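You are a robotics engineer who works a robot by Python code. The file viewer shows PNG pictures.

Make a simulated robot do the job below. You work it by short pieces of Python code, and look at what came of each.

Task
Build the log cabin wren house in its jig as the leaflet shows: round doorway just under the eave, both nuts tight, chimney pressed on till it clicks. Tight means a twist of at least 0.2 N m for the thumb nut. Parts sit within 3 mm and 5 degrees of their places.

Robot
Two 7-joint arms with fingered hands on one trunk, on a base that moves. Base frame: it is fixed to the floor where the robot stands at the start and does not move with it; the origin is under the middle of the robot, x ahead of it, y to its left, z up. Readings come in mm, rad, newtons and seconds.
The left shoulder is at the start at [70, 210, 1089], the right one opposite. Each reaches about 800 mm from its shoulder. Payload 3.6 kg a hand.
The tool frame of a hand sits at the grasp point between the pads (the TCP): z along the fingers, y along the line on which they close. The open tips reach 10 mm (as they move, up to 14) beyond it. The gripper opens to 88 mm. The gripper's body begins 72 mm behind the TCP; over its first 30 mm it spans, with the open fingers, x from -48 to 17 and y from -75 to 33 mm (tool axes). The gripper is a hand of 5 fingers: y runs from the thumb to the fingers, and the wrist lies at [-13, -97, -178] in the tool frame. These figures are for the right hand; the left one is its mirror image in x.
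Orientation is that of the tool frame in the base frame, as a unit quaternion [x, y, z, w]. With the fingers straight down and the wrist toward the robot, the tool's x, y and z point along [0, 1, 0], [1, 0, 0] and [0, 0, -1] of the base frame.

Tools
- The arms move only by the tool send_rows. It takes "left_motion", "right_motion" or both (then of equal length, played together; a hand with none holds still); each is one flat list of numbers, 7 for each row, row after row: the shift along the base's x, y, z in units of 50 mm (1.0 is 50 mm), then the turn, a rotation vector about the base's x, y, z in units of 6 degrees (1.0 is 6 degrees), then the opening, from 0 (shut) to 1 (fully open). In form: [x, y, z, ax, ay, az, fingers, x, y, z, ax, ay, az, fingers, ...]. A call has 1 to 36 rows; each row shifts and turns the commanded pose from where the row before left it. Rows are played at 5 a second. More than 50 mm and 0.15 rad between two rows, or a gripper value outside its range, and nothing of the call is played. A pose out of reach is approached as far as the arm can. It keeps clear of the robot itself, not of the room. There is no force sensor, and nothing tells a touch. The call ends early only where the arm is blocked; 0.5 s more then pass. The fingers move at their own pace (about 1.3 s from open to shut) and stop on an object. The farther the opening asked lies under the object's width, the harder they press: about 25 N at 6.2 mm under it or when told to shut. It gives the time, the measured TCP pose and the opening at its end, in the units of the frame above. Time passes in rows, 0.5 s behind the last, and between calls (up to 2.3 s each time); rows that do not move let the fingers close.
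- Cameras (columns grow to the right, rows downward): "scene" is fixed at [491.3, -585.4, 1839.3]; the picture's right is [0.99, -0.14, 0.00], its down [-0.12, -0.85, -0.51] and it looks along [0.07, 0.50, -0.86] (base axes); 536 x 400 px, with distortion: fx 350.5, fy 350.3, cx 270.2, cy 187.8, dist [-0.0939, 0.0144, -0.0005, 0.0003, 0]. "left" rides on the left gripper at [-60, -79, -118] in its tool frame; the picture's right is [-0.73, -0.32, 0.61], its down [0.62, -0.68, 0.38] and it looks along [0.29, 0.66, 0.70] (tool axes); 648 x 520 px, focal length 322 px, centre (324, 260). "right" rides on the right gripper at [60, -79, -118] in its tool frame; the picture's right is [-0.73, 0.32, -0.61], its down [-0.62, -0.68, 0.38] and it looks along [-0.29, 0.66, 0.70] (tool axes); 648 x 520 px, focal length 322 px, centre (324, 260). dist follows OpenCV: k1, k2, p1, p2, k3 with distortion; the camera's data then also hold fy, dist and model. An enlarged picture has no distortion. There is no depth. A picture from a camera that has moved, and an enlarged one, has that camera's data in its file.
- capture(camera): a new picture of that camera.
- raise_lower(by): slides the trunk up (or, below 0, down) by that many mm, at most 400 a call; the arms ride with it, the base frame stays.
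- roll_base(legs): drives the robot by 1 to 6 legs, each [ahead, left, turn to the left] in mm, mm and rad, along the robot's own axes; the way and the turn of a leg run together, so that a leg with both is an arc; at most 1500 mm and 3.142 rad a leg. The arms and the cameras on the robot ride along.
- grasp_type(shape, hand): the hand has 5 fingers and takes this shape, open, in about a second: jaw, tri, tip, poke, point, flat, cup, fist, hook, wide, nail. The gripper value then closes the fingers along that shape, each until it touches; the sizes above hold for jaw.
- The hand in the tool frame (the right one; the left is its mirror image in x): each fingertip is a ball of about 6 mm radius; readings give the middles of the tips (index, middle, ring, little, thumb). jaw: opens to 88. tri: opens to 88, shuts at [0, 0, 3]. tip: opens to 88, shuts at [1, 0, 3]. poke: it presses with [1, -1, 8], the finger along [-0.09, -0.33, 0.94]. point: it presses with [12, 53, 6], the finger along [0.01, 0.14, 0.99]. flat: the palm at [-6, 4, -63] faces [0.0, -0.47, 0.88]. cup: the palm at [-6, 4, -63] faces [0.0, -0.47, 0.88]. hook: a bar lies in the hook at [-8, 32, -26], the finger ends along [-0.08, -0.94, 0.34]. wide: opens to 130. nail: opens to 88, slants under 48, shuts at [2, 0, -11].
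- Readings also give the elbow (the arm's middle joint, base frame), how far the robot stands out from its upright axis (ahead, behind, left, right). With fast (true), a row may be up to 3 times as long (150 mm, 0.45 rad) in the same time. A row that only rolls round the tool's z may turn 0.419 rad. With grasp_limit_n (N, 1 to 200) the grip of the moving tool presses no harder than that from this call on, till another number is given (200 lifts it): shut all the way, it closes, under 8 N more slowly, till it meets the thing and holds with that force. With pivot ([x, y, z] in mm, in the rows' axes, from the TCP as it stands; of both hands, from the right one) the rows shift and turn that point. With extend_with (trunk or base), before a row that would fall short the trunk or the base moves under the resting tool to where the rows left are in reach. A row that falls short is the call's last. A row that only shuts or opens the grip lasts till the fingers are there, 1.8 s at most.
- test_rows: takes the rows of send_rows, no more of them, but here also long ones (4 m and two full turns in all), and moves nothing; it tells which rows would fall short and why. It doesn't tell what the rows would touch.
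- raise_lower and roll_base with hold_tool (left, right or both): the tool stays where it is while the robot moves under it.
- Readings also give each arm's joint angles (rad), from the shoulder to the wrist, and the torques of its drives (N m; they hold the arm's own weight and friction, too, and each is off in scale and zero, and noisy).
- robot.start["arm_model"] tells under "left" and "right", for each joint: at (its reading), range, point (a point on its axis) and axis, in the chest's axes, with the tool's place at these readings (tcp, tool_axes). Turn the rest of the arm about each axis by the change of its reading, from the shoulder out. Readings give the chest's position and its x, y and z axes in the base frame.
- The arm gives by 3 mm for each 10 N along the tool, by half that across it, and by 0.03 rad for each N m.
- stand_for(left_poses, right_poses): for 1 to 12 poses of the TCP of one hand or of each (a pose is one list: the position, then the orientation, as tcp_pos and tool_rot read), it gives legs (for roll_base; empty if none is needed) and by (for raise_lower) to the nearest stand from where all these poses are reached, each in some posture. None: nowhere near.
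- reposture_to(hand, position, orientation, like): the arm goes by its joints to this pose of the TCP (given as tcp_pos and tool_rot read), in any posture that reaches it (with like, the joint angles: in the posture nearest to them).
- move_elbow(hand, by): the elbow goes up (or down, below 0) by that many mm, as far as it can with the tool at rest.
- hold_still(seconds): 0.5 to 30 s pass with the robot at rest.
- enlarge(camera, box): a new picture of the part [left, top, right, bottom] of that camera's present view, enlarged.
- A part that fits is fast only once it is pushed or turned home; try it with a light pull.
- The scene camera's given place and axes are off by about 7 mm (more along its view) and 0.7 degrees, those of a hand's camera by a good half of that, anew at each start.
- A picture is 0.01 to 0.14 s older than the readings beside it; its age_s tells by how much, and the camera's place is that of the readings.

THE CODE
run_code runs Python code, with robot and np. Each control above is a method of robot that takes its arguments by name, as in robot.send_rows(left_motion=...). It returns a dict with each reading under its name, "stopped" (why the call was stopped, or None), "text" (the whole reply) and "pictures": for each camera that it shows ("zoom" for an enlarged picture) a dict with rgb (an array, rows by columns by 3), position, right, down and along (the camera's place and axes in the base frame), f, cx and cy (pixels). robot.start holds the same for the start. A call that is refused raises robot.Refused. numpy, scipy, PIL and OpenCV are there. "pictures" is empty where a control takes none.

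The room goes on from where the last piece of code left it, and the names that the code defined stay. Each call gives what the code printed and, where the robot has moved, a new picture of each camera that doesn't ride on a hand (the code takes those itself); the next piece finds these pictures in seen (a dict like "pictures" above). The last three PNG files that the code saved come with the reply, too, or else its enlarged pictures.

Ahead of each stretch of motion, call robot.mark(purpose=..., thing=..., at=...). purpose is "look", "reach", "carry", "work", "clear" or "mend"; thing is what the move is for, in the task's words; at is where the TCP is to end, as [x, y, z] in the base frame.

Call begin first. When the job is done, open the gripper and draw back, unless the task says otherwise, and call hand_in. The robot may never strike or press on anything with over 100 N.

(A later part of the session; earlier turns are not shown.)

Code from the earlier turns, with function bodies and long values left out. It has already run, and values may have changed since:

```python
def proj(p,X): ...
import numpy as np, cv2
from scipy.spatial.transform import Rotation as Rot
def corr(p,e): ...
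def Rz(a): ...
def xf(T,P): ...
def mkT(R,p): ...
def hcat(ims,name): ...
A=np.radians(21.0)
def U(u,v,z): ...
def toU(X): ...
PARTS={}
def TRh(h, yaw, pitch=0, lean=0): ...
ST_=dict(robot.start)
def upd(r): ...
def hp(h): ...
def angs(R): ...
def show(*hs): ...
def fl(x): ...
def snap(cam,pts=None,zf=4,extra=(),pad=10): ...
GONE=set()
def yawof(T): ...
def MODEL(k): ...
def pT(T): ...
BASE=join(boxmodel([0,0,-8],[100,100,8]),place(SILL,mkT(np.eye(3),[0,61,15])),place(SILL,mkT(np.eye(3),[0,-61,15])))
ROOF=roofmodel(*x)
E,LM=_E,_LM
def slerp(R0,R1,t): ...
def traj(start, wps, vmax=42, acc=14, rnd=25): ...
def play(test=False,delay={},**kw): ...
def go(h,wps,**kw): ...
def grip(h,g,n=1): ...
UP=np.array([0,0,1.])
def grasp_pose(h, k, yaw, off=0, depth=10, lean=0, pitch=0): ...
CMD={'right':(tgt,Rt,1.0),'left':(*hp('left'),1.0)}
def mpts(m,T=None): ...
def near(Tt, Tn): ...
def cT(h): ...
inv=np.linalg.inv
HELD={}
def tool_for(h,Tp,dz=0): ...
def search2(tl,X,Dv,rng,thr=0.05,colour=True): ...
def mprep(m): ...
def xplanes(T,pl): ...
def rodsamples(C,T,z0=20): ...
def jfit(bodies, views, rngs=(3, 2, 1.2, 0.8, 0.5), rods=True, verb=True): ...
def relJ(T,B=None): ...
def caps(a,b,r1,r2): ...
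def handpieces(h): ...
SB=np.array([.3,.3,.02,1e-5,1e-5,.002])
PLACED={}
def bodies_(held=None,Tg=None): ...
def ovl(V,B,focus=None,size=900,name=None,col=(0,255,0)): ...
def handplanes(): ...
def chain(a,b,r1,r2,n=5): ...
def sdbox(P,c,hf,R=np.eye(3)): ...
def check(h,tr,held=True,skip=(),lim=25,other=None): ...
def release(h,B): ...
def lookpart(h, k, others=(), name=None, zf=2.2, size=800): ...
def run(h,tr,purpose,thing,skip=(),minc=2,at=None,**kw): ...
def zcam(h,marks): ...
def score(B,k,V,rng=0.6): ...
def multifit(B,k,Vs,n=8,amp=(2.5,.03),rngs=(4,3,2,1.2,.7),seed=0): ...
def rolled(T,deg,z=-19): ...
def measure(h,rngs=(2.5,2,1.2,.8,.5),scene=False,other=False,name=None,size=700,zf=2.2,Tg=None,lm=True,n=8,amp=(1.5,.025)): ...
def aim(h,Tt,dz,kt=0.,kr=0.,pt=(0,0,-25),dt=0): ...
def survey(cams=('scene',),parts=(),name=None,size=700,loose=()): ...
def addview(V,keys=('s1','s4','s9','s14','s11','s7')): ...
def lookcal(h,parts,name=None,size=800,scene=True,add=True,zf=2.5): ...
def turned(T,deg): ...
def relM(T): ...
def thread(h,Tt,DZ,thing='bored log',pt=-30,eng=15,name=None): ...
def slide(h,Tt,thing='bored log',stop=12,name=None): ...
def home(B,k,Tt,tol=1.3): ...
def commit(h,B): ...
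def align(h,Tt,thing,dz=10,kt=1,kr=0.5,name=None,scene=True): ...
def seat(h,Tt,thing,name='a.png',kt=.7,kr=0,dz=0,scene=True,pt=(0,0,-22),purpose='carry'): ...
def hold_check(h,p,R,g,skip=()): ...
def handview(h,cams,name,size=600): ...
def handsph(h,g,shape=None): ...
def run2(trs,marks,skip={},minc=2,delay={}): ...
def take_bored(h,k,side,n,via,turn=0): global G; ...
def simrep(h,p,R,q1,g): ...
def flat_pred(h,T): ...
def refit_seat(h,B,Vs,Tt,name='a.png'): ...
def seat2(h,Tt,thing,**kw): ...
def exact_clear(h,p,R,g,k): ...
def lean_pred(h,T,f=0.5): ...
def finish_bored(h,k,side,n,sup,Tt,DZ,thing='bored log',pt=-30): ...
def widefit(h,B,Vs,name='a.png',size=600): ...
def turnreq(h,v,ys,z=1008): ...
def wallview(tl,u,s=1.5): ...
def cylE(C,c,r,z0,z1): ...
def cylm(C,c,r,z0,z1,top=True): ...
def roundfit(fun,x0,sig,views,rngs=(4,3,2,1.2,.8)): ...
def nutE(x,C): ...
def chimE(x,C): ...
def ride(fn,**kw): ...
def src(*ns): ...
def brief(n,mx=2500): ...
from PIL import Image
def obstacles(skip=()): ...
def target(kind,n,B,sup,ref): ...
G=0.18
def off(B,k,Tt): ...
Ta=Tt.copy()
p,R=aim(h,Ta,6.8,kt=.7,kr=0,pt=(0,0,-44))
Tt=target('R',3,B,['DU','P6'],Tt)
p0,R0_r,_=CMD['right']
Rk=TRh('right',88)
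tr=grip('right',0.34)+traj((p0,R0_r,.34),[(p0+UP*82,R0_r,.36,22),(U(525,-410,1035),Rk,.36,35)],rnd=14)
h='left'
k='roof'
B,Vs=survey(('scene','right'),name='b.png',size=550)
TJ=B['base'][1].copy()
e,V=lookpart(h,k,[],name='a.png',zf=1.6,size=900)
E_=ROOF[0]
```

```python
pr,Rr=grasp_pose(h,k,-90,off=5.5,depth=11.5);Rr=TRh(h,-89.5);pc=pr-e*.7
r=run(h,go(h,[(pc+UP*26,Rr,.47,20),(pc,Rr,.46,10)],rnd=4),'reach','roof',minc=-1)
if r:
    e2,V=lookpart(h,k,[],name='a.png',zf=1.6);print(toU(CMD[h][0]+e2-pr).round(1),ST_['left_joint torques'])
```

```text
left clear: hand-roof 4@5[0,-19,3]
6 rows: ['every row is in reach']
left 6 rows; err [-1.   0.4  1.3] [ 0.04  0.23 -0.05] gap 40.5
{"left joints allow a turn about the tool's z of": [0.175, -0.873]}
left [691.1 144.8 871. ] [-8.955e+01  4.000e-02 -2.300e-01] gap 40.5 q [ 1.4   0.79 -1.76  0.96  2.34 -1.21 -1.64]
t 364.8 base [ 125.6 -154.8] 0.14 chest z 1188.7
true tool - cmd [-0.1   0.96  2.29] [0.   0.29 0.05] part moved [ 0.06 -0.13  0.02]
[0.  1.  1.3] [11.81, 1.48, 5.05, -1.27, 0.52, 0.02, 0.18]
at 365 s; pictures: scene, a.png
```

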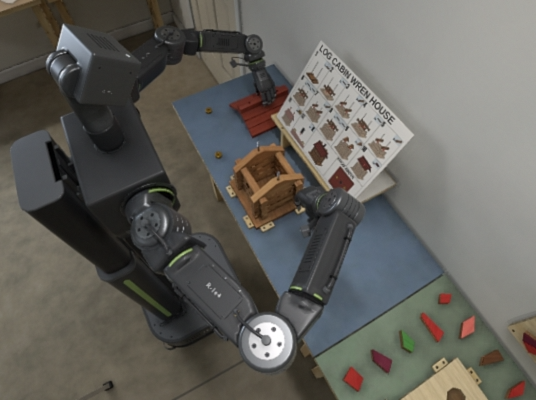

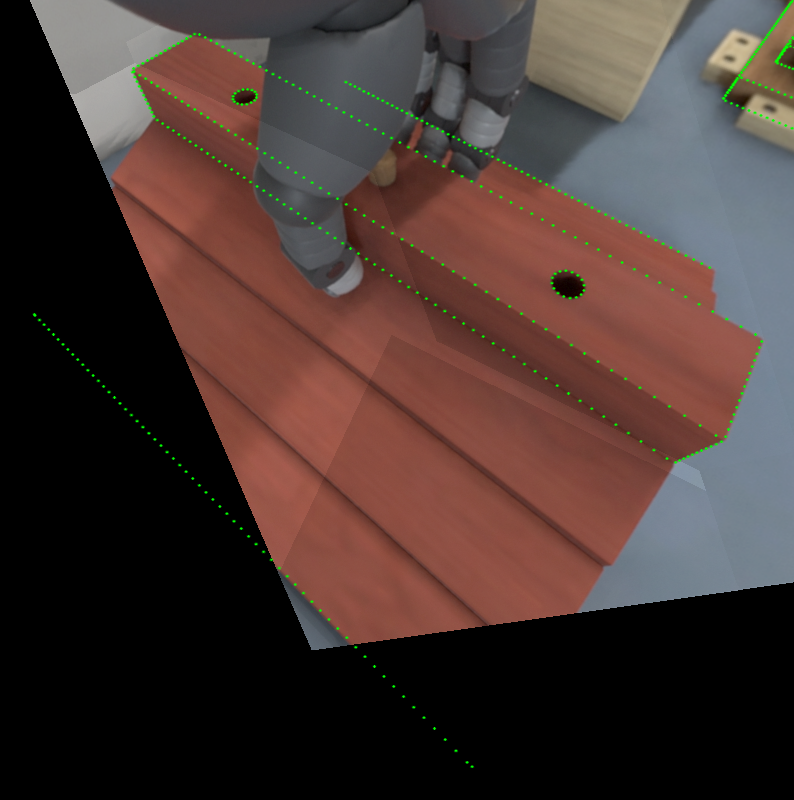

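```python
G=0.265;p0,R0_l,g0=CMD[h];p1=p0+U(0,-.7,-1.8)
robot.mark(purpose='reach',thing='roof',at=fl(p1))
r=play(left=[(p1,R0_l,g0),(p1,R0_l,G)],grasp_limit_n=24);print(ST_['left_fingertips'])
T=PARTS[k].copy();T[2,3]-=2;HELD[h]=(k,inv(cT(h))@T);GONE.add(k)
r=run(h,go(h,[(p1+UP*12,R0_l,G,6),(p1+UP*35,R0_l,G,12)],rnd=2),'carry','roof',at=U(534,-195,990),minc=-3)
B,Vs=measure(h,name='a.png',scene=True,n=6,size=600,lm=False);print(ST_['left_fingertips'],ST_['left_joint torques'])
print(inv(cT(h))@B[k][1])
```

```text
left 2 rows; err [-1.1  0.4  1.8] [-0.05  0.36 -0.07] gap 22.9
{"left joints allow a turn about the tool's z of": [0.175, -0.873]}
[[-4.9, 18.4, 2.4], [9.4, 17.5, 3.6], [22.5, 17.4, 0.1], [36.7, 17.2, -10.0], [-0.9, -19.6, 3.0]]
left clear: part-table 2@0
5 rows: ['every row is in reach']
left 5 rows; err [-1.6  0.5  0.7] [-0.07  0.25 -0.07] gap 23.9
{"left joints allow a turn about the tool's z of": [0.175, -0.873]}
left [690.4 144.2 903.6] [-8.957e+01 -7.000e-02 -2.500e-01] gap 23.9 q [ 1.46  0.82 -1.74  1.02  2.31 -1.24 -1.58]
t 368.1 base [ 125.6 -154.8] 0.14 chest z 1188.6
  scores [169, 169, 169, 118, 61, 34]
  base [-0.  0. -0.] yaw -0.00 tilt 0.00 roll -0.00 n [(290, 0.19), (422, 0.21)] sd [0.09 0.1  0.02]
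  GL [  0.52  60.81 157.36] yaw 0.43 tilt 0.18 roll -0.03 n [(13, 0.13), (171, 0.08)] sd [0.13 0.17 0.2 ]
  GR [ -0.34 -60.86 157.92] yaw -179.76 tilt -0.10 roll 0.16 n [(2, 0.45), (173, 0.07)] sd [0.13 0.19 0.28]
  roof [163.85 337.84  88.79] yaw 2.34 tilt 3.78 roll 1.50 n [(210, 0.09), (129, 0.56)] sd [0.17 0.23 0.24]
  cam n [(array([ 0.6, -0.9,  0. ]), array([-2. , -1.7, -0.8]), 0)] score 169
[[-5.3, 17.0, 4.2], [9.0, 17.5, 4.4], [23.2, 18.1, 0.6], [35.0, 16.3, -10.0], [0.4, -21.3, 1.9]] [13.34, 1.55, 6.06, -1.3, 0.82, -0.08, 0.24]
[[ 0.99725671 -0.03186985  0.06680845  4.67708892]
 [-0.03353538 -0.99915033  0.02395809  0.25873891]
 [ 0.06598815 -0.02613281 -0.99747814 -2.89736442]
 [ 0.          0.          0.          1.        ]]
at 368 s; pictures: scene, a.png
```

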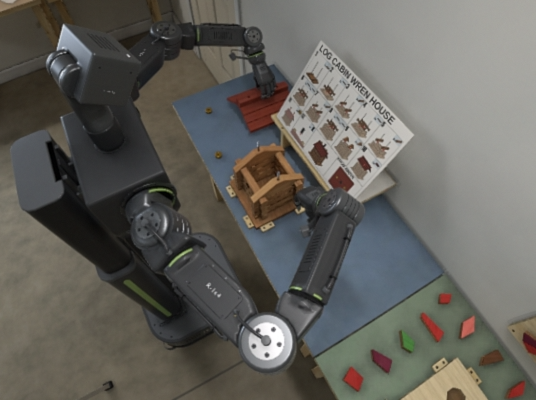

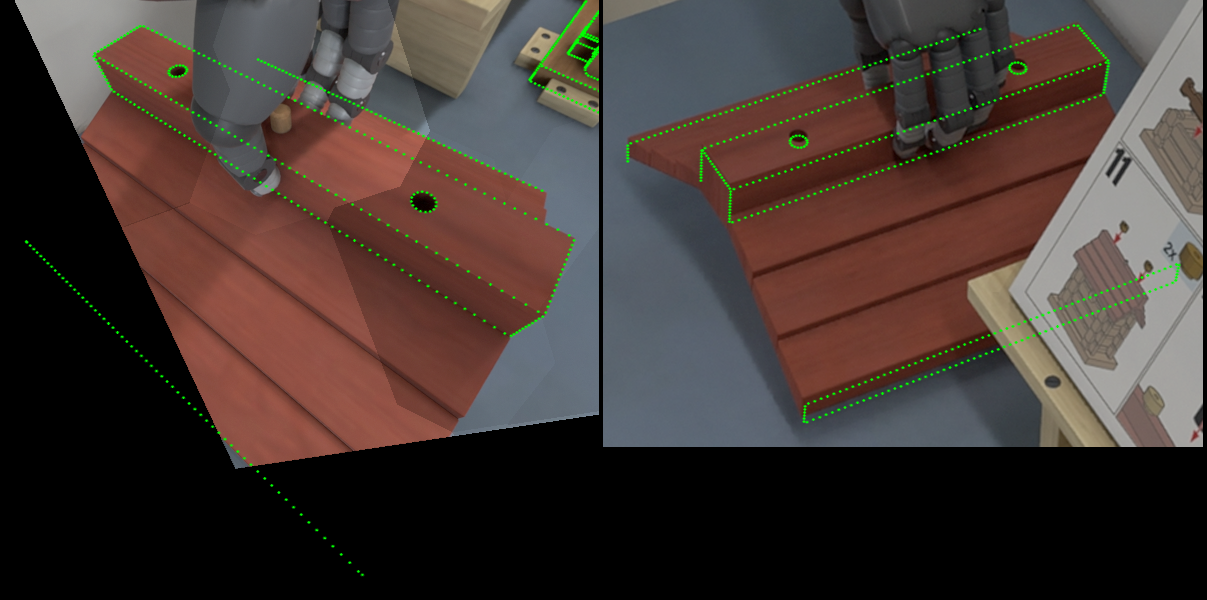

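```python
def inhand(h):
    M=inv(cT(h))@cT(h)@HELD[h][1];T=cT(h)@HELD[h][1];return M[:3,3].round(2),Rot.from_matrix(Rz(-A)@T[:3,:3]).as_euler('ZYX',degrees=True).round(2)
import io,contextlib
def quiet(f,*a,**k):
    with contextlib.redirect_stdout(io.StringIO()):return f(*a,**k)
for i in range(2):
    B,Vs=quiet(measure,h,name='a.png',scene=False,n=2,size=600,lm=False);r=robot.capture(camera='left');print(inhand(h),r['text'][:80])
```

```text
(array([ 4.73,  0.51, -2.98]), array([2.36, 3.79, 1.52])) taken
(array([ 4.73,  0.54, -2.96]), array([2.36, 3.8 , 1.52])) taken
at 368 s; pictures: a.png
```

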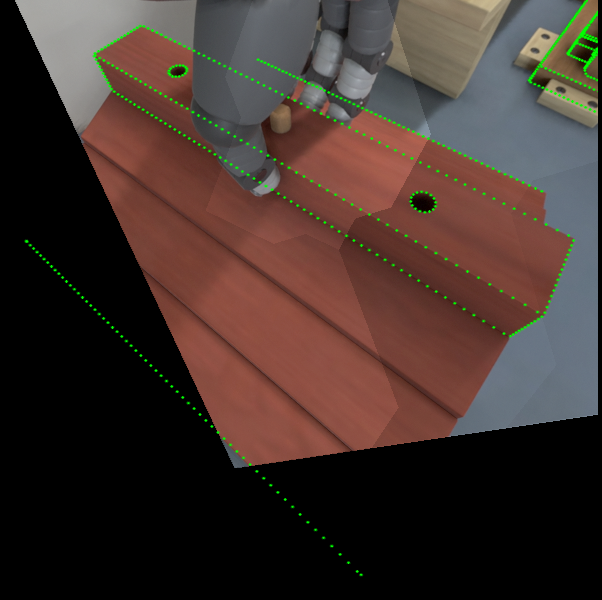

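```python
def zpt(cam,X,half,name=None):
    p=robot.capture(camera=cam)['pictures'][cam];q=corr(p,E[cam]) if cam in E else p
    c=np.array(proj(q,np.array([X]))).ravel()[:2]
    W,H=(536,400) if cam=='scene' else (648,520)
    x=int(np.clip(c[0],half,W-half));y=int(np.clip(c[1],half*.8,H-half*.8))
    z=robot.enlarge(camera=cam,box=[x-half,y-int(half*.8),x+half,y+int(half*.8)])['pictures']['zoom']
    im=Image.fromarray(z['rgb'])
    if name:im.save(name)
    return im
a=zpt('left',CMD[h][0],70);b=zpt('scene',CMD[h][0],22)
W=Image.new('RGB',(1300,520));W.paste(a.resize((650,520)),(0,0));W.paste(b.resize((650,520),Image.LANCZOS),(650,0));W.save('a.png')
```

```text
at 368 s; pictures: a.png
```

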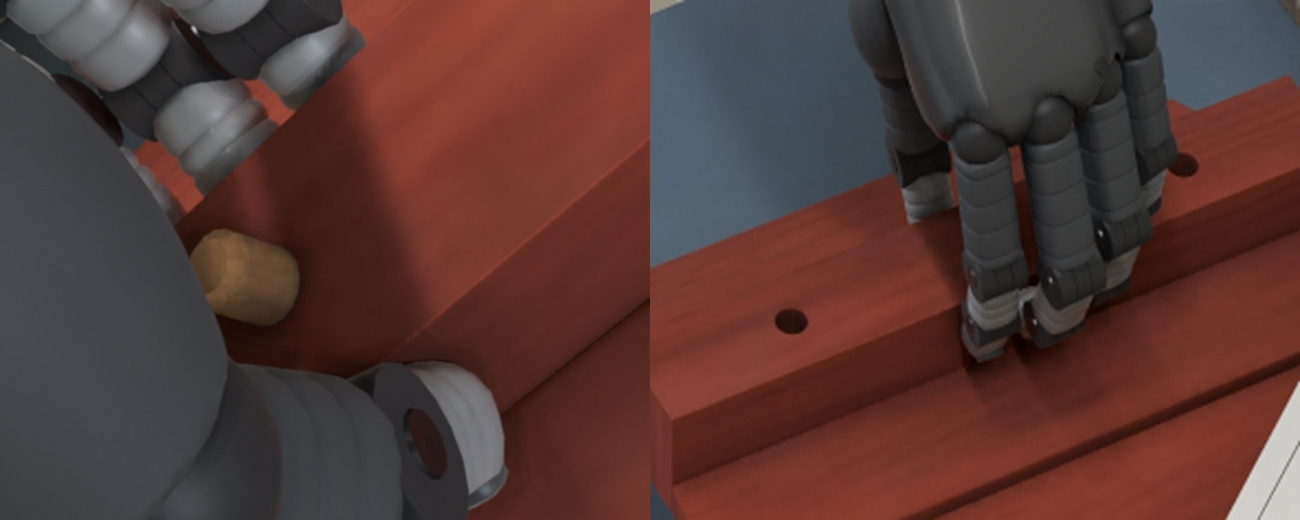

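```python
p0,R0_l,_=CMD[h];T=B[k][1];zl=mpts(ROOF,T)[:,2].min();print(zl,T[2,3])
dz=T[2,3]-882.1
p1=p0-UP*(dz+.5)
r=run(h,go(h,[(p1+UP*8,R0_l,G,9),(p1,R0_l,G,4)],rnd=1)+[(p1,R0_l,.42)],'mend','roof',minc=-5)
HELD.pop(h);GONE.discard(k)
V=[snap('left',mpts(ROOF,PARTS[k]),1.6),snap('scene',mpts(ROOF,PARTS[k]),6)]
Bx={'base':[BASE,TJ.copy(),SB*0.01],k:[ROOF,PARTS[k].copy(),np.array([3,3,.1,1e-4,1e-4,.03])]}
quiet(multifit,Bx,k,V,n=6,amp=(2,.02));jfit(Bx,V,rngs=(1.5,1,.6),rods=False,verb=[k]);print([round(score(Bx,k,v)) for v in V])
hcat([ovl(v,Bx,k,600) for v in V],'a.png');print(toU(Bx[k][1][:3,3]-PARTS[k][:3,3]).round(1));PARTS[k]=Bx[k][1]
e,_=lookpart(h,k,[])
```

```text
815.7567414232568 905.8156694450535
left clear: part-table -6@5
6 rows: ['every row is in reach']
left 6 rows; err [-0.8 -5.5 12.9] [ 0.45 -0.08 -0.07] gap 35.2
{"left joints allow a turn about the tool's z of": [0.175, -0.873]}
left [691.2 138.2 891.5] [-89.57   0.45   0.09] gap 35.2 q [ 1.42  0.8  -1.73  0.98  2.3  -1.23 -1.6 ]
t 370.3 base [ 125.6 -154.9] 0.14 chest z 1188.1
Traceback (most recent call last):
  File "code169", line 9, in <module>
    quiet(multifit,Bx,k,V,n=6,amp=(2,.02));jfit(Bx,V,rngs=(1.5,1,.6),rods=False,verb=[k]);print([round(score(Bx,k,v)) for v in V])
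    ~~~~~^^^^^^^^^^^^^^^^^^^^^^^^^^^^^^^^^
  File "code167", line 6, in quiet
    with contextlib.redirect_stdout(io.StringIO()):return f(*a,**k)
                                                          ~^^^^^^^^
  File "code47", line 16, in multifit
    rs=np.random.RandomState(seed);res=[];T0=B[k][1].copy();C=vcam(Vs[0])['position'];n0=[V['n'].copy() for V in Vs]
                                                                                          ~^^^^^
KeyError: 'n'
at 370 s; pictures: scene, 1421_zoom.png, 1423_zoom.png, 1424_zoom.png
```

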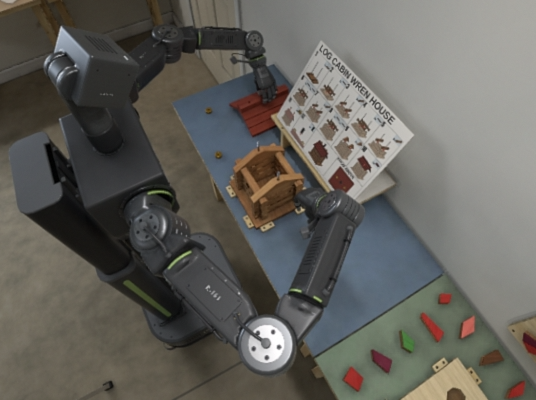

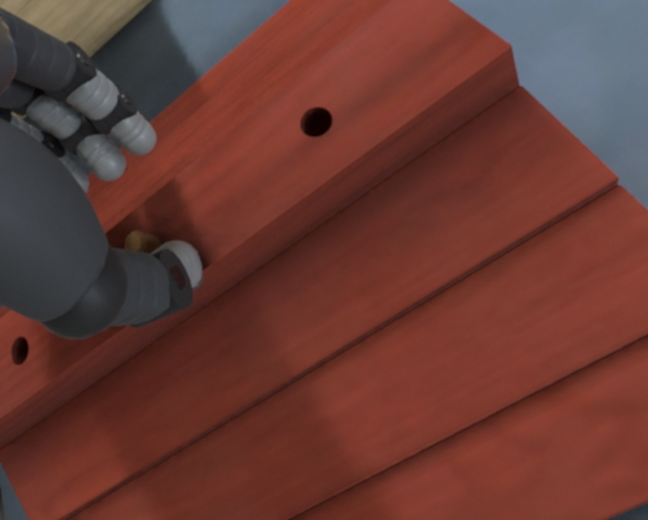

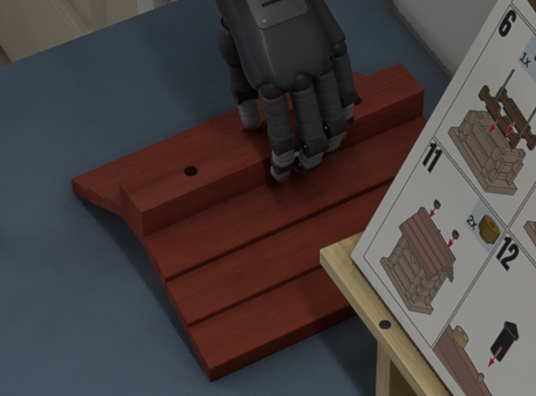

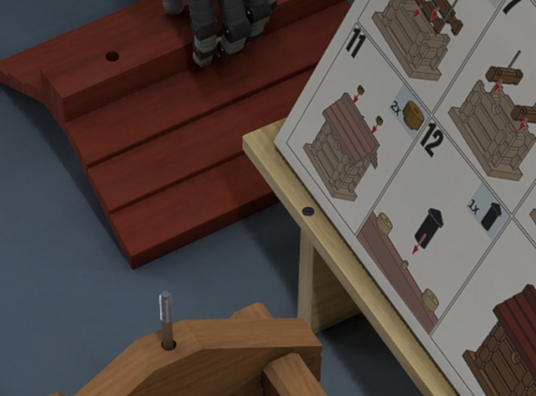

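```python
p0,R0_l,g0=CMD[h];print(ST_['left_fingertips'],ST_['left_joint torques'])
robot.mark(purpose='mend',thing='roof',at=fl(p0+UP*17))
r=play(left=[(p0+U(0,-2,9),R0_l,g0),(p0+U(0,-2,17),R0_l,g0)]);show(h)
def refind(k,cams,name='a.png',sig=(3,3,.1,1e-4,1e-4,.03),amp=(2,.02),n=6):
    V=[snap(c,mpts(MODEL(k),PARTS[k]),6 if c=='scene' else 1.6) for c in cams]
    for v in V:v['n']=np.zeros(6)
    Bx={'base':[BASE,TJ.copy(),SB*0.01],k:[MODEL(k),PARTS[k].copy(),np.array(sig)]}
    quiet(multifit,Bx,k,V,n=n,amp=amp);jfit(Bx,V,rngs=(1.5,1,.6),rods=False,verb=[k]);print([round(score(Bx,k,v)) for v in V])
    hcat([ovl(v,Bx,k,600) for v in V],name);print('moved',toU(Bx[k][1][:3,3]-PARTS[k][:3,3]).round(1));return Bx[k][1]
Tn=refind(k,['left','scene'],amp=(3,.02),n=10)
```

```text
[[-4.5, 25.0, 3.9], [9.9, 23.7, 3.5], [23.4, 24.7, -0.3], [34.7, 27.1, -9.6], [0.4, -21.3, 1.9]] [2.02, 4.51, -2.08, -3.69, -2.35, 0.31, -0.15]
left 2 rows; err [-1.   0.2  1.4] [-0.09  0.13 -0.18] gap 36.5
{"left joints allow a turn about the tool's z of": [0.175, -0.873]}
left [691.  141.9 897. ] [-89.68  -0.09  -0.13] gap 36.5 q [ 1.47  0.82 -1.79  1.02  2.34 -1.23 -1.59]
t 371.4 base [ 125.6 -154.8] 0.14 chest z 1186.4
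  roof [166.36 340.37  64.02] yaw 2.20 tilt -0.98 roll -0.77 n [(217, 0.08), (186, 0.36)] sd [0.16 0.22 0.09]
[142, 60]
moved [ 1.5  1.5 -1.1]
at 371 s; pictures: scene, a.png
```

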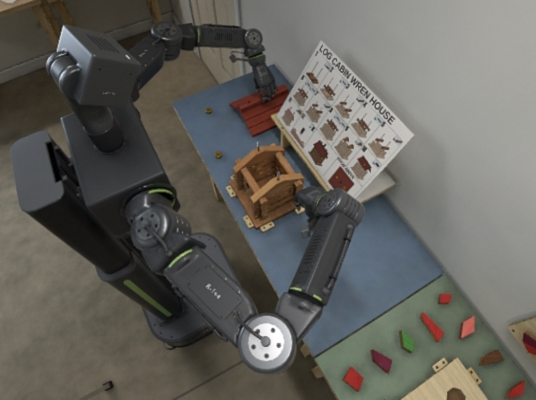

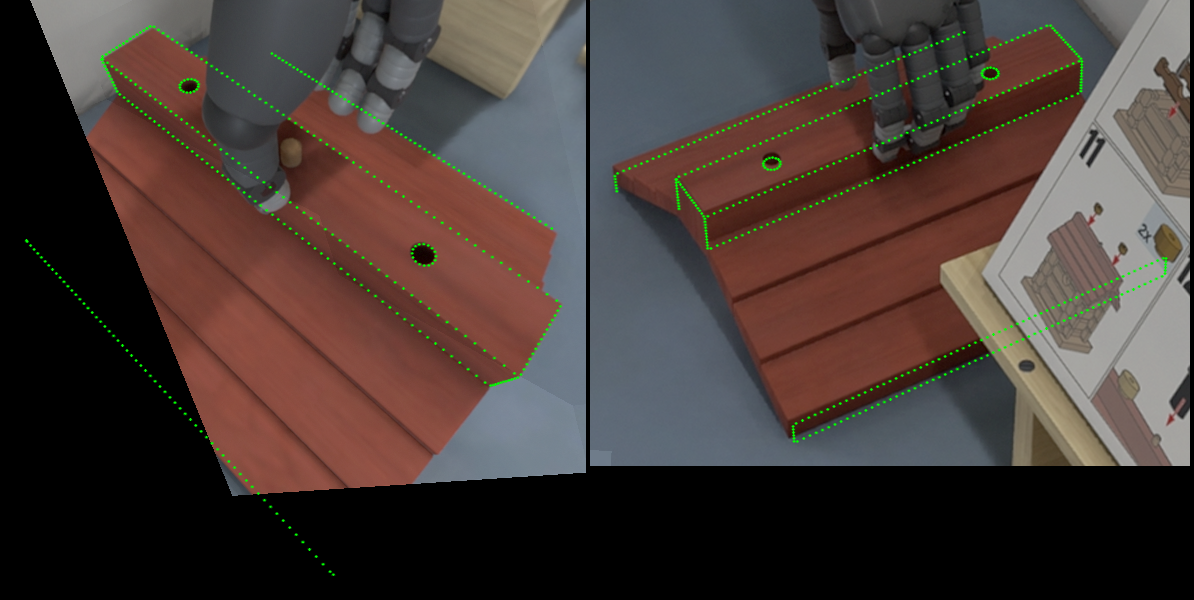

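```python
PARTS[k]=mkT(Rz(yawof(Tn)),[Tn[0,3],Tn[1,3],882.1])
Tn=refind(k,['left','scene'],amp=(.01,1e-5),n=1);PARTS[k]=Tn;print(relJ(Tn))
e,_=lookpart(h,k,[])
for d in(13,14,15,16):
    pr,Rr=grasp_pose(h,k,-90,off=2.5,depth=d);print(d,exact_clear(h,pr,Rr,.45,k))
```

```text
roof [166.94 341.17  64.98] yaw 1.76 tilt 0.00 roll -0.00 n [(218, 0.13), (341, 0.1)] sd [0.15 0.18 0.09]
[155, 260]
moved [ 0.6  0.8 -0.2]
[166.94 341.17  64.98] yaw 1.76 tilt 0.00 roll -0.00
true tool - cmd [-1.42  0.89  2.26] [ 0.03  0.3  -0.17] part moved [ 0.02 -0.13  0.01]
13 (np.float64(3.2), array([ -0., -26.,   3.]))
14 (np.float64(2.3), array([ -0., -26.,   3.]))
15 (np.float64(1.5), array([ -0., -26.,   3.]))
16 (np.float64(0.6), array([ -0., -26.,   3.]))
at 371 s; pictures: a.png
```

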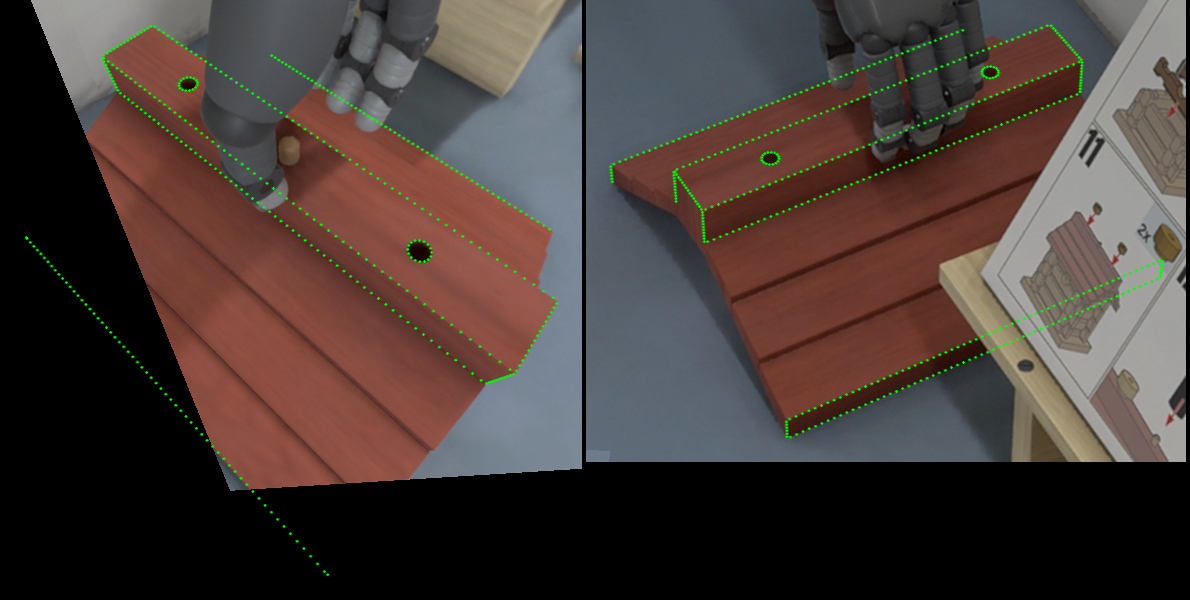

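```python
pr,Rr=grasp_pose(h,k,-90,off=3,depth=15.5);Rr=TRh(h,-89.8);pc=pr-e;p0=CMD[h][0]
r=run(h,go(h,[(np.r_[pc[:2],p0[2]-1],Rr,.46,6),(pc,Rr,.45,9)],rnd=1),'mend','roof',minc=-3)
e2,V=lookpart(h,k,[]);print(toU(CMD[h][0]+e2-pr).round(1),ST_['left_joint torques'],ST_['left_fingertips'])
G=0.17
r=play(left=grip(h,G),grasp_limit_n=25);print(ST_['left_fingertips'],ST_['left_joint torques']);show(h)
HELD[h]=(k,inv(cT(h))@mkT(PARTS[k][:3,:3],PARTS[k][:3,3]-e2));GONE.add(k)
B,Vs=quiet(measure,h,name='a.png',scene=True,n=3,size=500,lm=False);print(inhand(h),relJ(B[k][1]))
```

```text
left clear: hand-roof -1@5[0,-19,3]
6 rows: ['every row is in reach']
left 6 rows; err [-0.3 -0.   2.2] [-0.07  0.25 -0.33] gap 38.5
{"left joints allow a turn about the tool's z of": [0.175, -0.873]}
left [697.6 145.8 866.4] [-9.013e+01 -7.000e-02 -2.500e-01] gap 38.5 q [ 1.38  0.75 -1.75  0.88  2.35 -1.24 -1.68]
t 373.2 base [ 125.6 -154.8] 0.14 chest z 1186.5
true tool - cmd [-0.02  0.6   2.77] [-0.05  0.45 -0.29] part moved [-0.02 -0.22  0.04]
[ 1.4 -0.3  0.5] [11.92, 1.69, 4.81, -1.5, 0.56, -0.06, 0.16] [[-4.9, 25.5, 3.7], [9.0, 26.8, 3.8], [23.6, 27.1, 0.9], [36.2, 29.2, -10.3], [-0.2, -27.3, 2.6]]
left 1 rows; err [-0.7 -2.5  4.6] [-0.34  0.06 -0.47] gap 22.2
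{"left joints allow a turn about the tool's z of": [0.175, -0.873]}
[[-3.5, 16.4, 3.8], [9.2, 16.5, 2.2], [23.2, 16.8, 0.2], [35.7, 15.1, -10.0], [0.0, -20.9, 3.4]] [10.15, 2.81, 2.77, -1.93, -0.53, 0.49, 0.19]
left [697.2 143.4 868.8] [-9.027e+01 -3.400e-01 -6.000e-02] gap 22.2 q [ 1.39  0.75 -1.75  0.88  2.35 -1.25 -1.68]
t 374.3 base [ 125.7 -154.8] 0.14 chest z 1185.6
(array([  1.14,  -0.75, -18.13]), array([1.92, 0.04, 0.03])) [166.49 340.93  65.35] yaw 1.78 tilt 0.04 roll 0.03
at 374 s; pictures: scene, a.png
```

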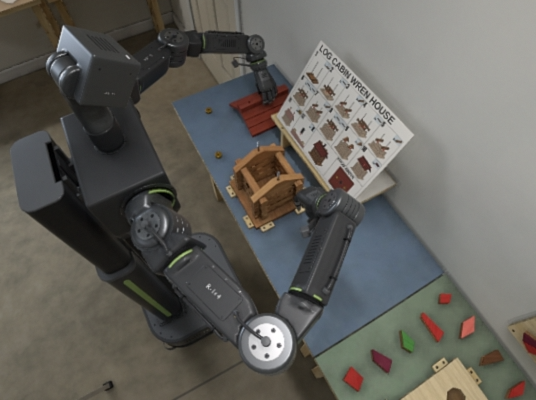

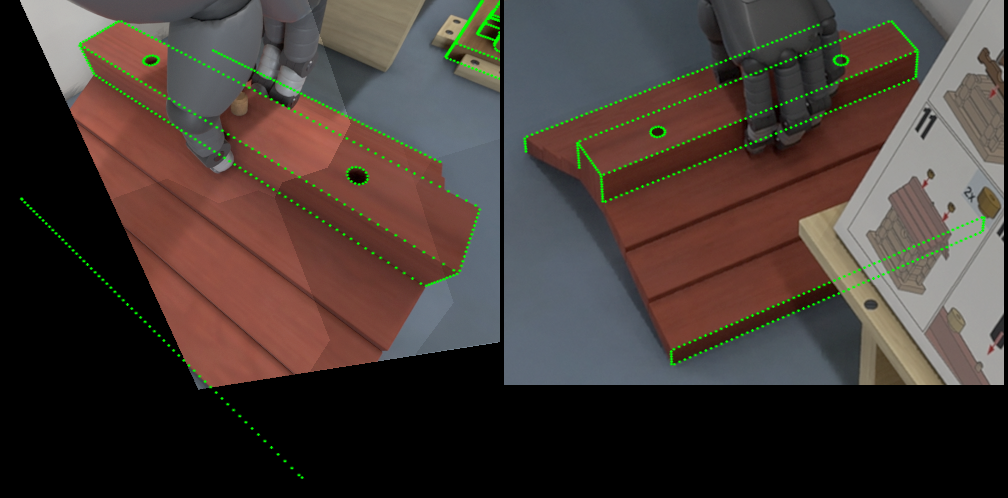

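```python
def depthnow(B):
    T=B[k][1];p,R=hp(h);return 'depth %.2f'%(T[2,3]-p[2]),relJ(T),ST_['left_finger_gap'],ST_['left_fingertips']
p0,R0_l,_=CMD[h]
r=run(h,go(h,[(p0+UP*11,R0_l,G,5)],rnd=0),'mend','roof',minc=-6)
HELD[h]=(k,inv(cT(h))@mkT(B[k][1][:3,:3],B[k][1][:3,3]+UP*5))
B,Vs=quiet(measure,h,name='a.png',scene=True,n=8,size=500,lm=False,amp=(2.5,.02));print(depthnow(B),[round(score(B,k,v)) for v in Vs],ST_['left_joint torques'])
r=upd(robot.hold_still(seconds=1.5))
B,Vs=quiet(measure,h,name='b.png',scene=True,n=8,size=500,lm=False,amp=(2.5,.02));print(depthnow(B),[round(score(B,k,v)) for v in Vs],ST_['left_joint torques'])
```

```text
left clear: part-table 4@0
3 rows: ['every row is in reach']
left 3 rows; err [-1.6  0.3 -0.2] [ 0.11 -0.02 -0.47] gap 18.9
{"left joints allow a turn about the tool's z of": [0.175, -0.873]}
left [696.3 146.2 875. ] [-9.027e+01  1.100e-01  2.000e-02] gap 18.9 q [ 1.4   0.77 -1.75  0.92  2.34 -1.24 -1.66]
t 375.5 base [ 125.6 -154.8] 0.14 chest z 1185.8
('depth 13.64', '[164.86 341.21  71.69] yaw 5.73 tilt -1.43 roll 1.61', 18.9, [[-6.4, 16.5, 4.4], [10.2, 15.8, 4.0], [22.6, 15.0, -0.2], [35.8, 13.7, -9.8], [-1.6, -20.2, 3.3]]) [160, 190] [13.94, 2.38, 5.61, -1.09, 0.8, -0.06, 0.24]
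('depth 13.79', '[165.42 341.05  72.23] yaw 3.72 tilt -0.69 roll 1.76', 19.6, [[-4.6, 16.8, 4.1], [8.8, 16.9, 3.2], [23.0, 15.6, -0.2], [36.2, 14.7, -9.9], [-1.0, -20.9, 3.1]]) [159, 215] [13.45, 1.9, 5.58, -1.25, 0.81, -0.06, 0.24]
at 377 s; pictures: scene, a.png, b.png
```

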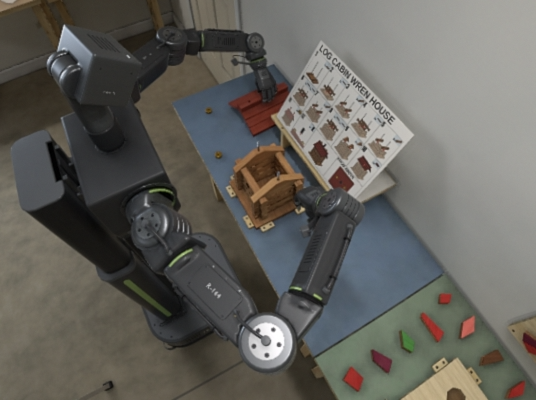

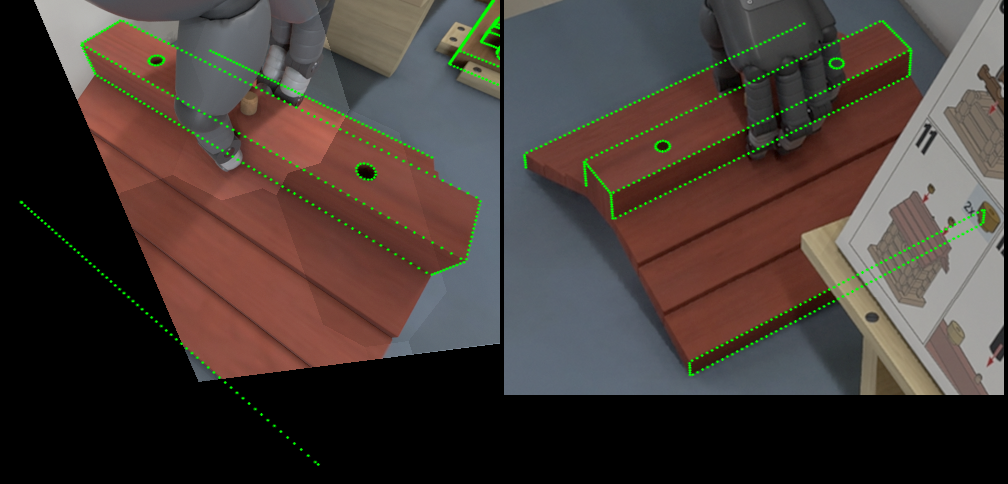

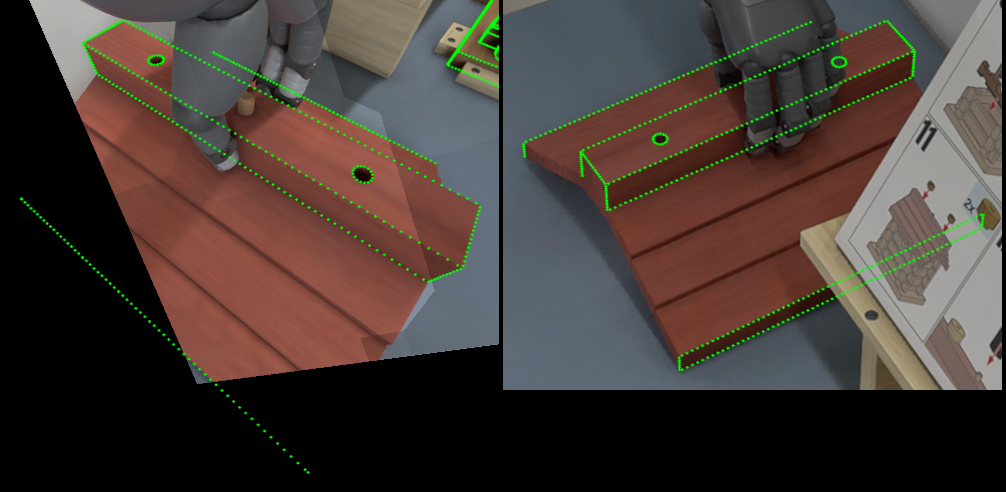

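```python
Tt=near(TJ@mkT(Rz(np.pi/2),[0,0,186]),turned(B[k][1],88))
p,R=aim(h,Tt,62,kt=1,kr=0.5,pt=(0,0,-25));p0,R0_l,_=CMD[h];print(toU(p).round(1),angs(R))
tr=go(h,[(p0+U(-3,0,45),R0_l,G,16),(U(640,150,1000),slerp(R0_l,R,.3),G,26),(U(560,80,1062),slerp(R0_l,R,.75),G,26),(U(536,-30,1068),R,G,30),(p+U(0,25,8),R,G,28),(p,R,G,9)],rnd=25,acc=7)
print(len(tr),max(np.degrees(Rot.from_matrix(a[1]@b[1].T).magnitude()) for a,b in zip(tr,tr[1:])))
check(h,tr,lim=45);play(test=True,left=tr)
```

```text
[ 534.8 -195.  1051. ] [-3.52361605 -0.92418241 -0.62751764]
31 5.582412708012184
left clear: part-table 7@0, part-rodR 29@30, part-rodL 29@30, part-chim 29@4, hand-rodL 34@25[0,-19,3], part-ledge 37@7, part-leaflet 43@7
31 rows: ['every row is in reach']
at 377 s; pictures: scene
```

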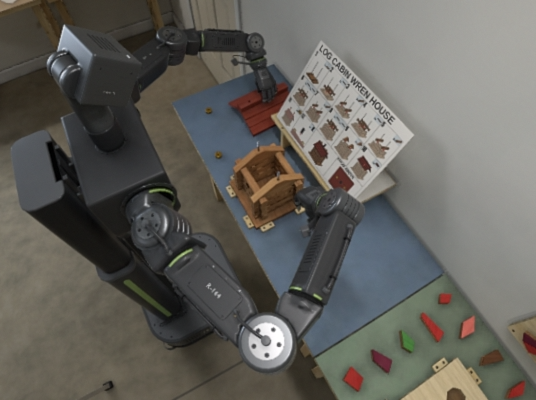

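```python
robot.mark(purpose='carry',thing='roof',at=fl(p-UP*62));r=play(left=tr);show(h)
B,Vs=measure(h,name='a.png',scene=True,other=True,n=8,size=480,amp=(2,.025));print(depthnow(B),[round(score(B,k,v)) for v in Vs])
```

```text
left 31 rows; err [-1.2 -1.  -0.3] [-0.03 -0.13 -0.64] gap 19.3
{"left joints allow a turn about the tool's z of": [2.793, -1.047]}
left [ 533.6 -196.  1050.7] [-4.16 -1.05 -0.65] gap 19.3 q [ 2.25  0.16 -1.99  2.15  1.31 -1.16  1.98]
t 384.1 base [ 125.6 -154.8] 0.14 chest z 1187.8
no landmarks
  scores [345, 345, 345, 345, 345, 345, 345, 75]
  base [-0.  0.  0.] yaw 0.00 tilt 0.00 roll -0.00 n [(277, 0.1), (330, 0.2)] sd [0.06 0.06 0.02]
  GL [  0.28  60.24 157.26] yaw 0.13 tilt 0.13 roll -0.09 n [(13, 0.12), (13, 0.11)] sd [0.18 0.35 0.24]
  GR [ -0.51 -60.79 157.97] yaw -179.64 tilt -0.19 roll 0.47 n [(130, 0.1), (90, 0.27)] sd [0.09 0.18 0.16]
  roof [ -1.42   1.25 247.96] yaw 89.33 tilt 0.17 roll 1.15 n [(217, 0.05), (205, 0.05), (345, 0.16)] sd [0.07 0.13 0.1 ]
  cam n [(array([ 0.3, -1.1, -0.3]), array([-0.8,  1.7,  1.2]), 0), (array([-0.3, -1. ,  0.5]), array([ 0.3, -1.6,  1. ]), 10)] score 183
('depth 14.21', '[ -1.38   1.18 247.95] yaw 89.33 tilt 0.17 roll 1.15', 19.3, [[-4.1, 16.6, 3.8], [9.0, 17.2, 4.1], [23.0, 15.6, -0.2], [36.2, 14.7, -9.9], [-0.5, -20.6, 2.7]]) [183, 180, 228]
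at 384 s; pictures: scene, a.png
```

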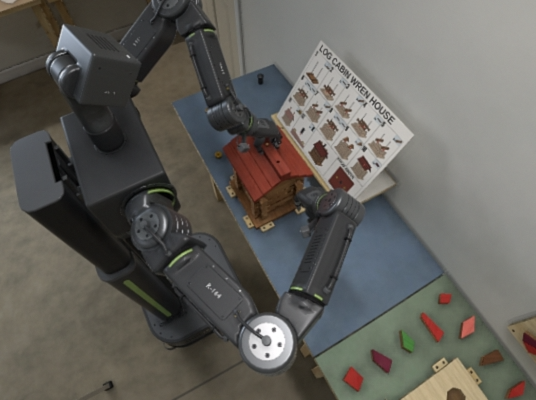

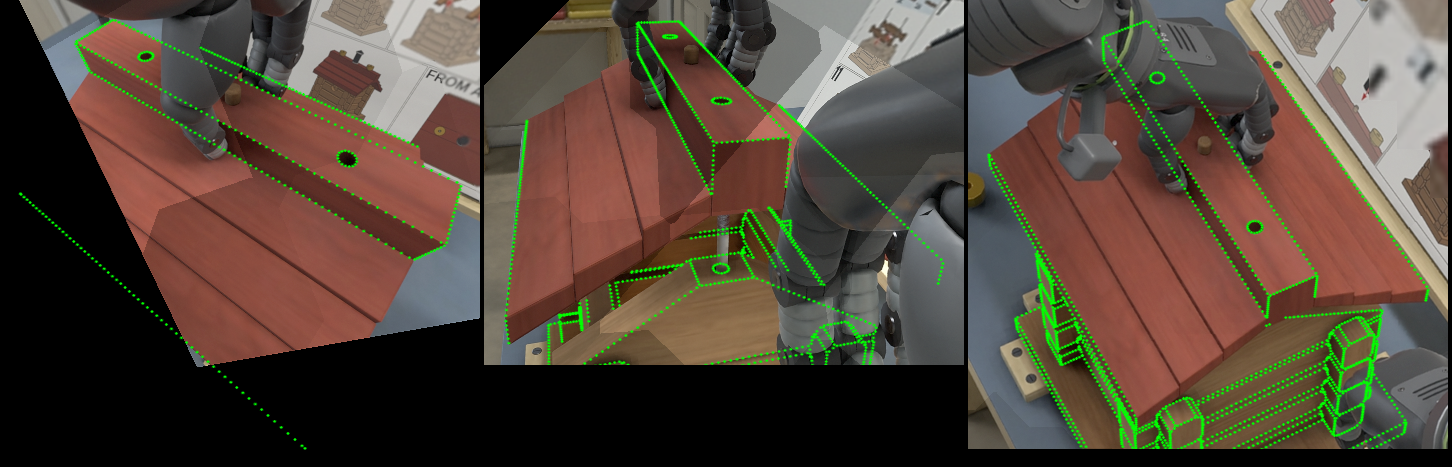

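```python
Tt=near(TJ@mkT(Rz(np.pi/2),[0,0,189.5]),B[k][1])
def holes(B):
    M=inv(TJ)@B['roof'][1];o=[(xf(M,[s*61,0,z])-[0,np.sign(xf(M,[s*61,0,0])[1])*61,0]).round(2).tolist() for z in(-32,0) for s in(1,-1)];print('  holes bottom',o[:2],'top',o[2:]);return o
holes(B)
p,R=aim(h,Tt,45.5,kt=1,kr=1,pt=(0,0,-32))
r=run(h,go(h,[(p+UP*5,R,G,7),(p,R,G,4)],rnd=1),'carry','roof',at=p-UP*45.5)
B,Vs=quiet(measure,h,name='a.png',scene=True,other=True,n=4,size=480);print(depthnow(B)[:2],[round(score(B,k,v)) for v in Vs]);o=holes(B)
```

```text
holes bottom [[-1.3, 1.09, 215.77], [-2.74, 1.1, 216.14]] top [[-0.66, 1.18, 247.77], [-2.09, 1.19, 248.14]]
left clear: part-rodR 19@2, part-rodL 19@2
3 rows: ['every row is in reach']
left 3 rows; err [-1.3 -0.9 -0.1] [ 0.07  0.39 -0.32] gap 19.6
{"left joints allow a turn about the tool's z of": [1.047, -1.047]}
left [ 535.3 -197.  1038. ] [-3.18 -1.67 -0.34] gap 19.6 q [ 2.22  0.14 -2.01  2.15  1.27 -1.18  2.04]
t 385.1 base [ 125.6 -154.8] 0.14 chest z 1187.8
('depth 13.98', '[ -0.3    1.2  235.03] yaw 90.37 tilt 0.12 roll 0.54') [183, 204, 225]
  holes bottom [[-1.0, 1.13, 202.9], [-0.2, 1.14, 203.15]] top [[-0.7, 1.2, 234.9], [0.1, 1.2, 235.15]]
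at 385 s; pictures: scene, a.png
```

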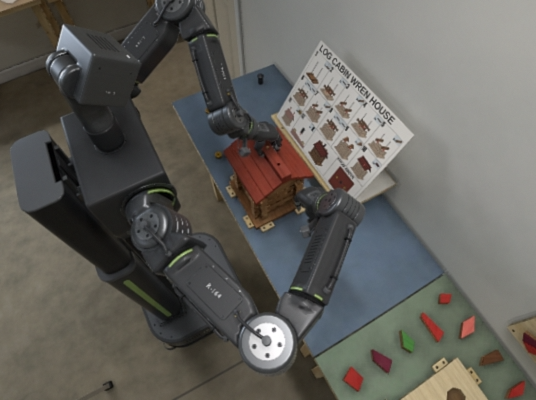

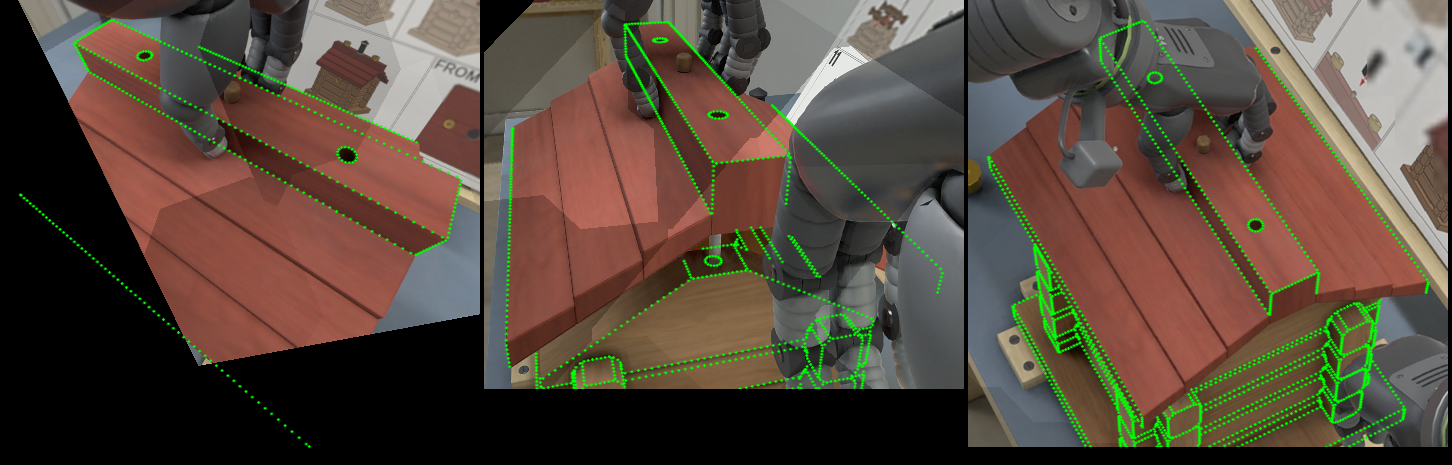

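```python
p,R=aim(h,Tt,45.5,kt=1,kr=.5,pt=(0,0,-32));p=p+U(0,.2,0);print(toU(p-CMD[h][0]).round(1))
r=run(h,go(h,[(p-UP*1.5,R,G,2),(p-UP*11,R,G,3.5)],rnd=0.5),'carry','roof',at=p-UP*45.5)
B,Vs=quiet(measure,h,name='a.png',scene=True,other=True,n=6,size=480,amp=(2,.02));print(depthnow(B)[:2],[round(score(B,k,v)) for v in Vs],ST_['left_joint torques']);o=holes(B)
```

```text
[ 0.5 -1.  -0. ]
left clear: part-rodL 14@4, part-rodR 15@4
5 rows: ['every row is in reach']
left 5 rows; err [-1.9 -0.7  0.1] [-0.27  0.38  0.05] gap 19.6
{"left joints allow a turn about the tool's z of": [1.047, -1.047]}
left [ 535.2 -197.8 1027.1] [-3.17 -1.96 -0.55] gap 19.6 q [ 2.2   0.12 -2.03  2.15  1.23 -1.18  2.07]
t 386.5 base [ 125.6 -154.8] 0.14 chest z 1187.8
('depth 14.09', '[ 3.5000e-01 -2.2000e-01  2.2424e+02] yaw 90.41 tilt 0.32 roll 0.17') [172, 195, 210] [9.54, 2.75, 4.94, -3.75, -0.59, -0.28, 0.27]
  holes bottom [[-0.18, -0.4, 191.89], [0.69, -0.4, 192.58]] top [[-0.09, -0.22, 223.89], [0.78, -0.21, 224.58]]
at 387 s; pictures: scene, a.png
```

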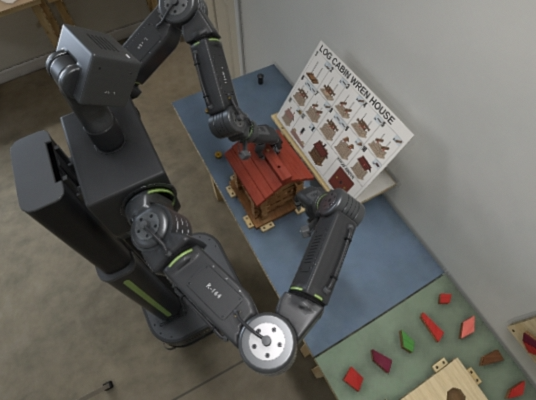

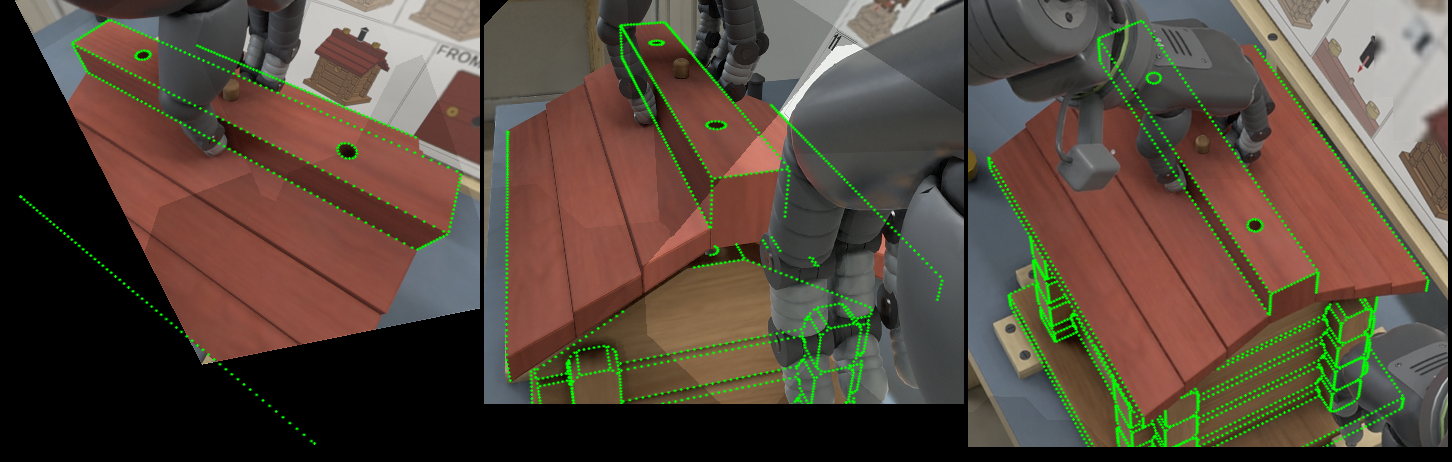

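```python
p,R=aim(h,Tt,0,kt=1,kr=.5,pt=(0,0,-20));print(toU(p-CMD[h][0]).round(1))
r=run(h,go(h,[(p+UP*8,R,G,9),(p,R,G,3.5)],rnd=0.5),'carry','roof',minc=-6)
B,Vs=quiet(measure,h,name='a.png',scene=True,other=True,n=6,size=480,amp=(2,.02));print(depthnow(B)[:2],[round(score(B,k,v)) for v in Vs],ST_['left_joint torques']);o=holes(B)
```

```text
[ -0.3   0.3 -34.7]
left clear: part-rodR 1@3, part-rodL 1@3, part-GL 8@2, part-GR 8@2, part-B6 8@5, part-B4 8@5, hand-GL 23@5[36,19,-11], part-P6 24@5, part-DU 24@2
6 rows: ['every row is in reach']
left 6 rows; err [-1.7 -1.2  1. ] [ 0.02  0.16 -0.19] gap 19.6
{"left joints allow a turn about the tool's z of": [3.142, -1.222]}
left [ 535.  -198.1  993.3] [-3.85 -2.22  0.07] gap 19.6 q [ 2.14  0.08 -2.09  2.15  1.13 -1.17  2.14]
t 388.1 base [ 125.6 -154.8] 0.14 chest z 1187.5
('depth 13.63', '[-4.0000e-02 -3.5000e-01  1.8997e+02] yaw 90.72 tilt -0.08 roll -0.01') [193, 187, 189] [8.98, 3.13, 4.29, -2.19, -0.24, -0.24, 0.27]
  holes bottom [[-0.81, -0.31, 158.05], [0.74, -0.3, 157.89]] top [[-0.81, -0.36, 190.05], [0.73, -0.35, 189.89]]
at 388 s; pictures: scene, a.png
```

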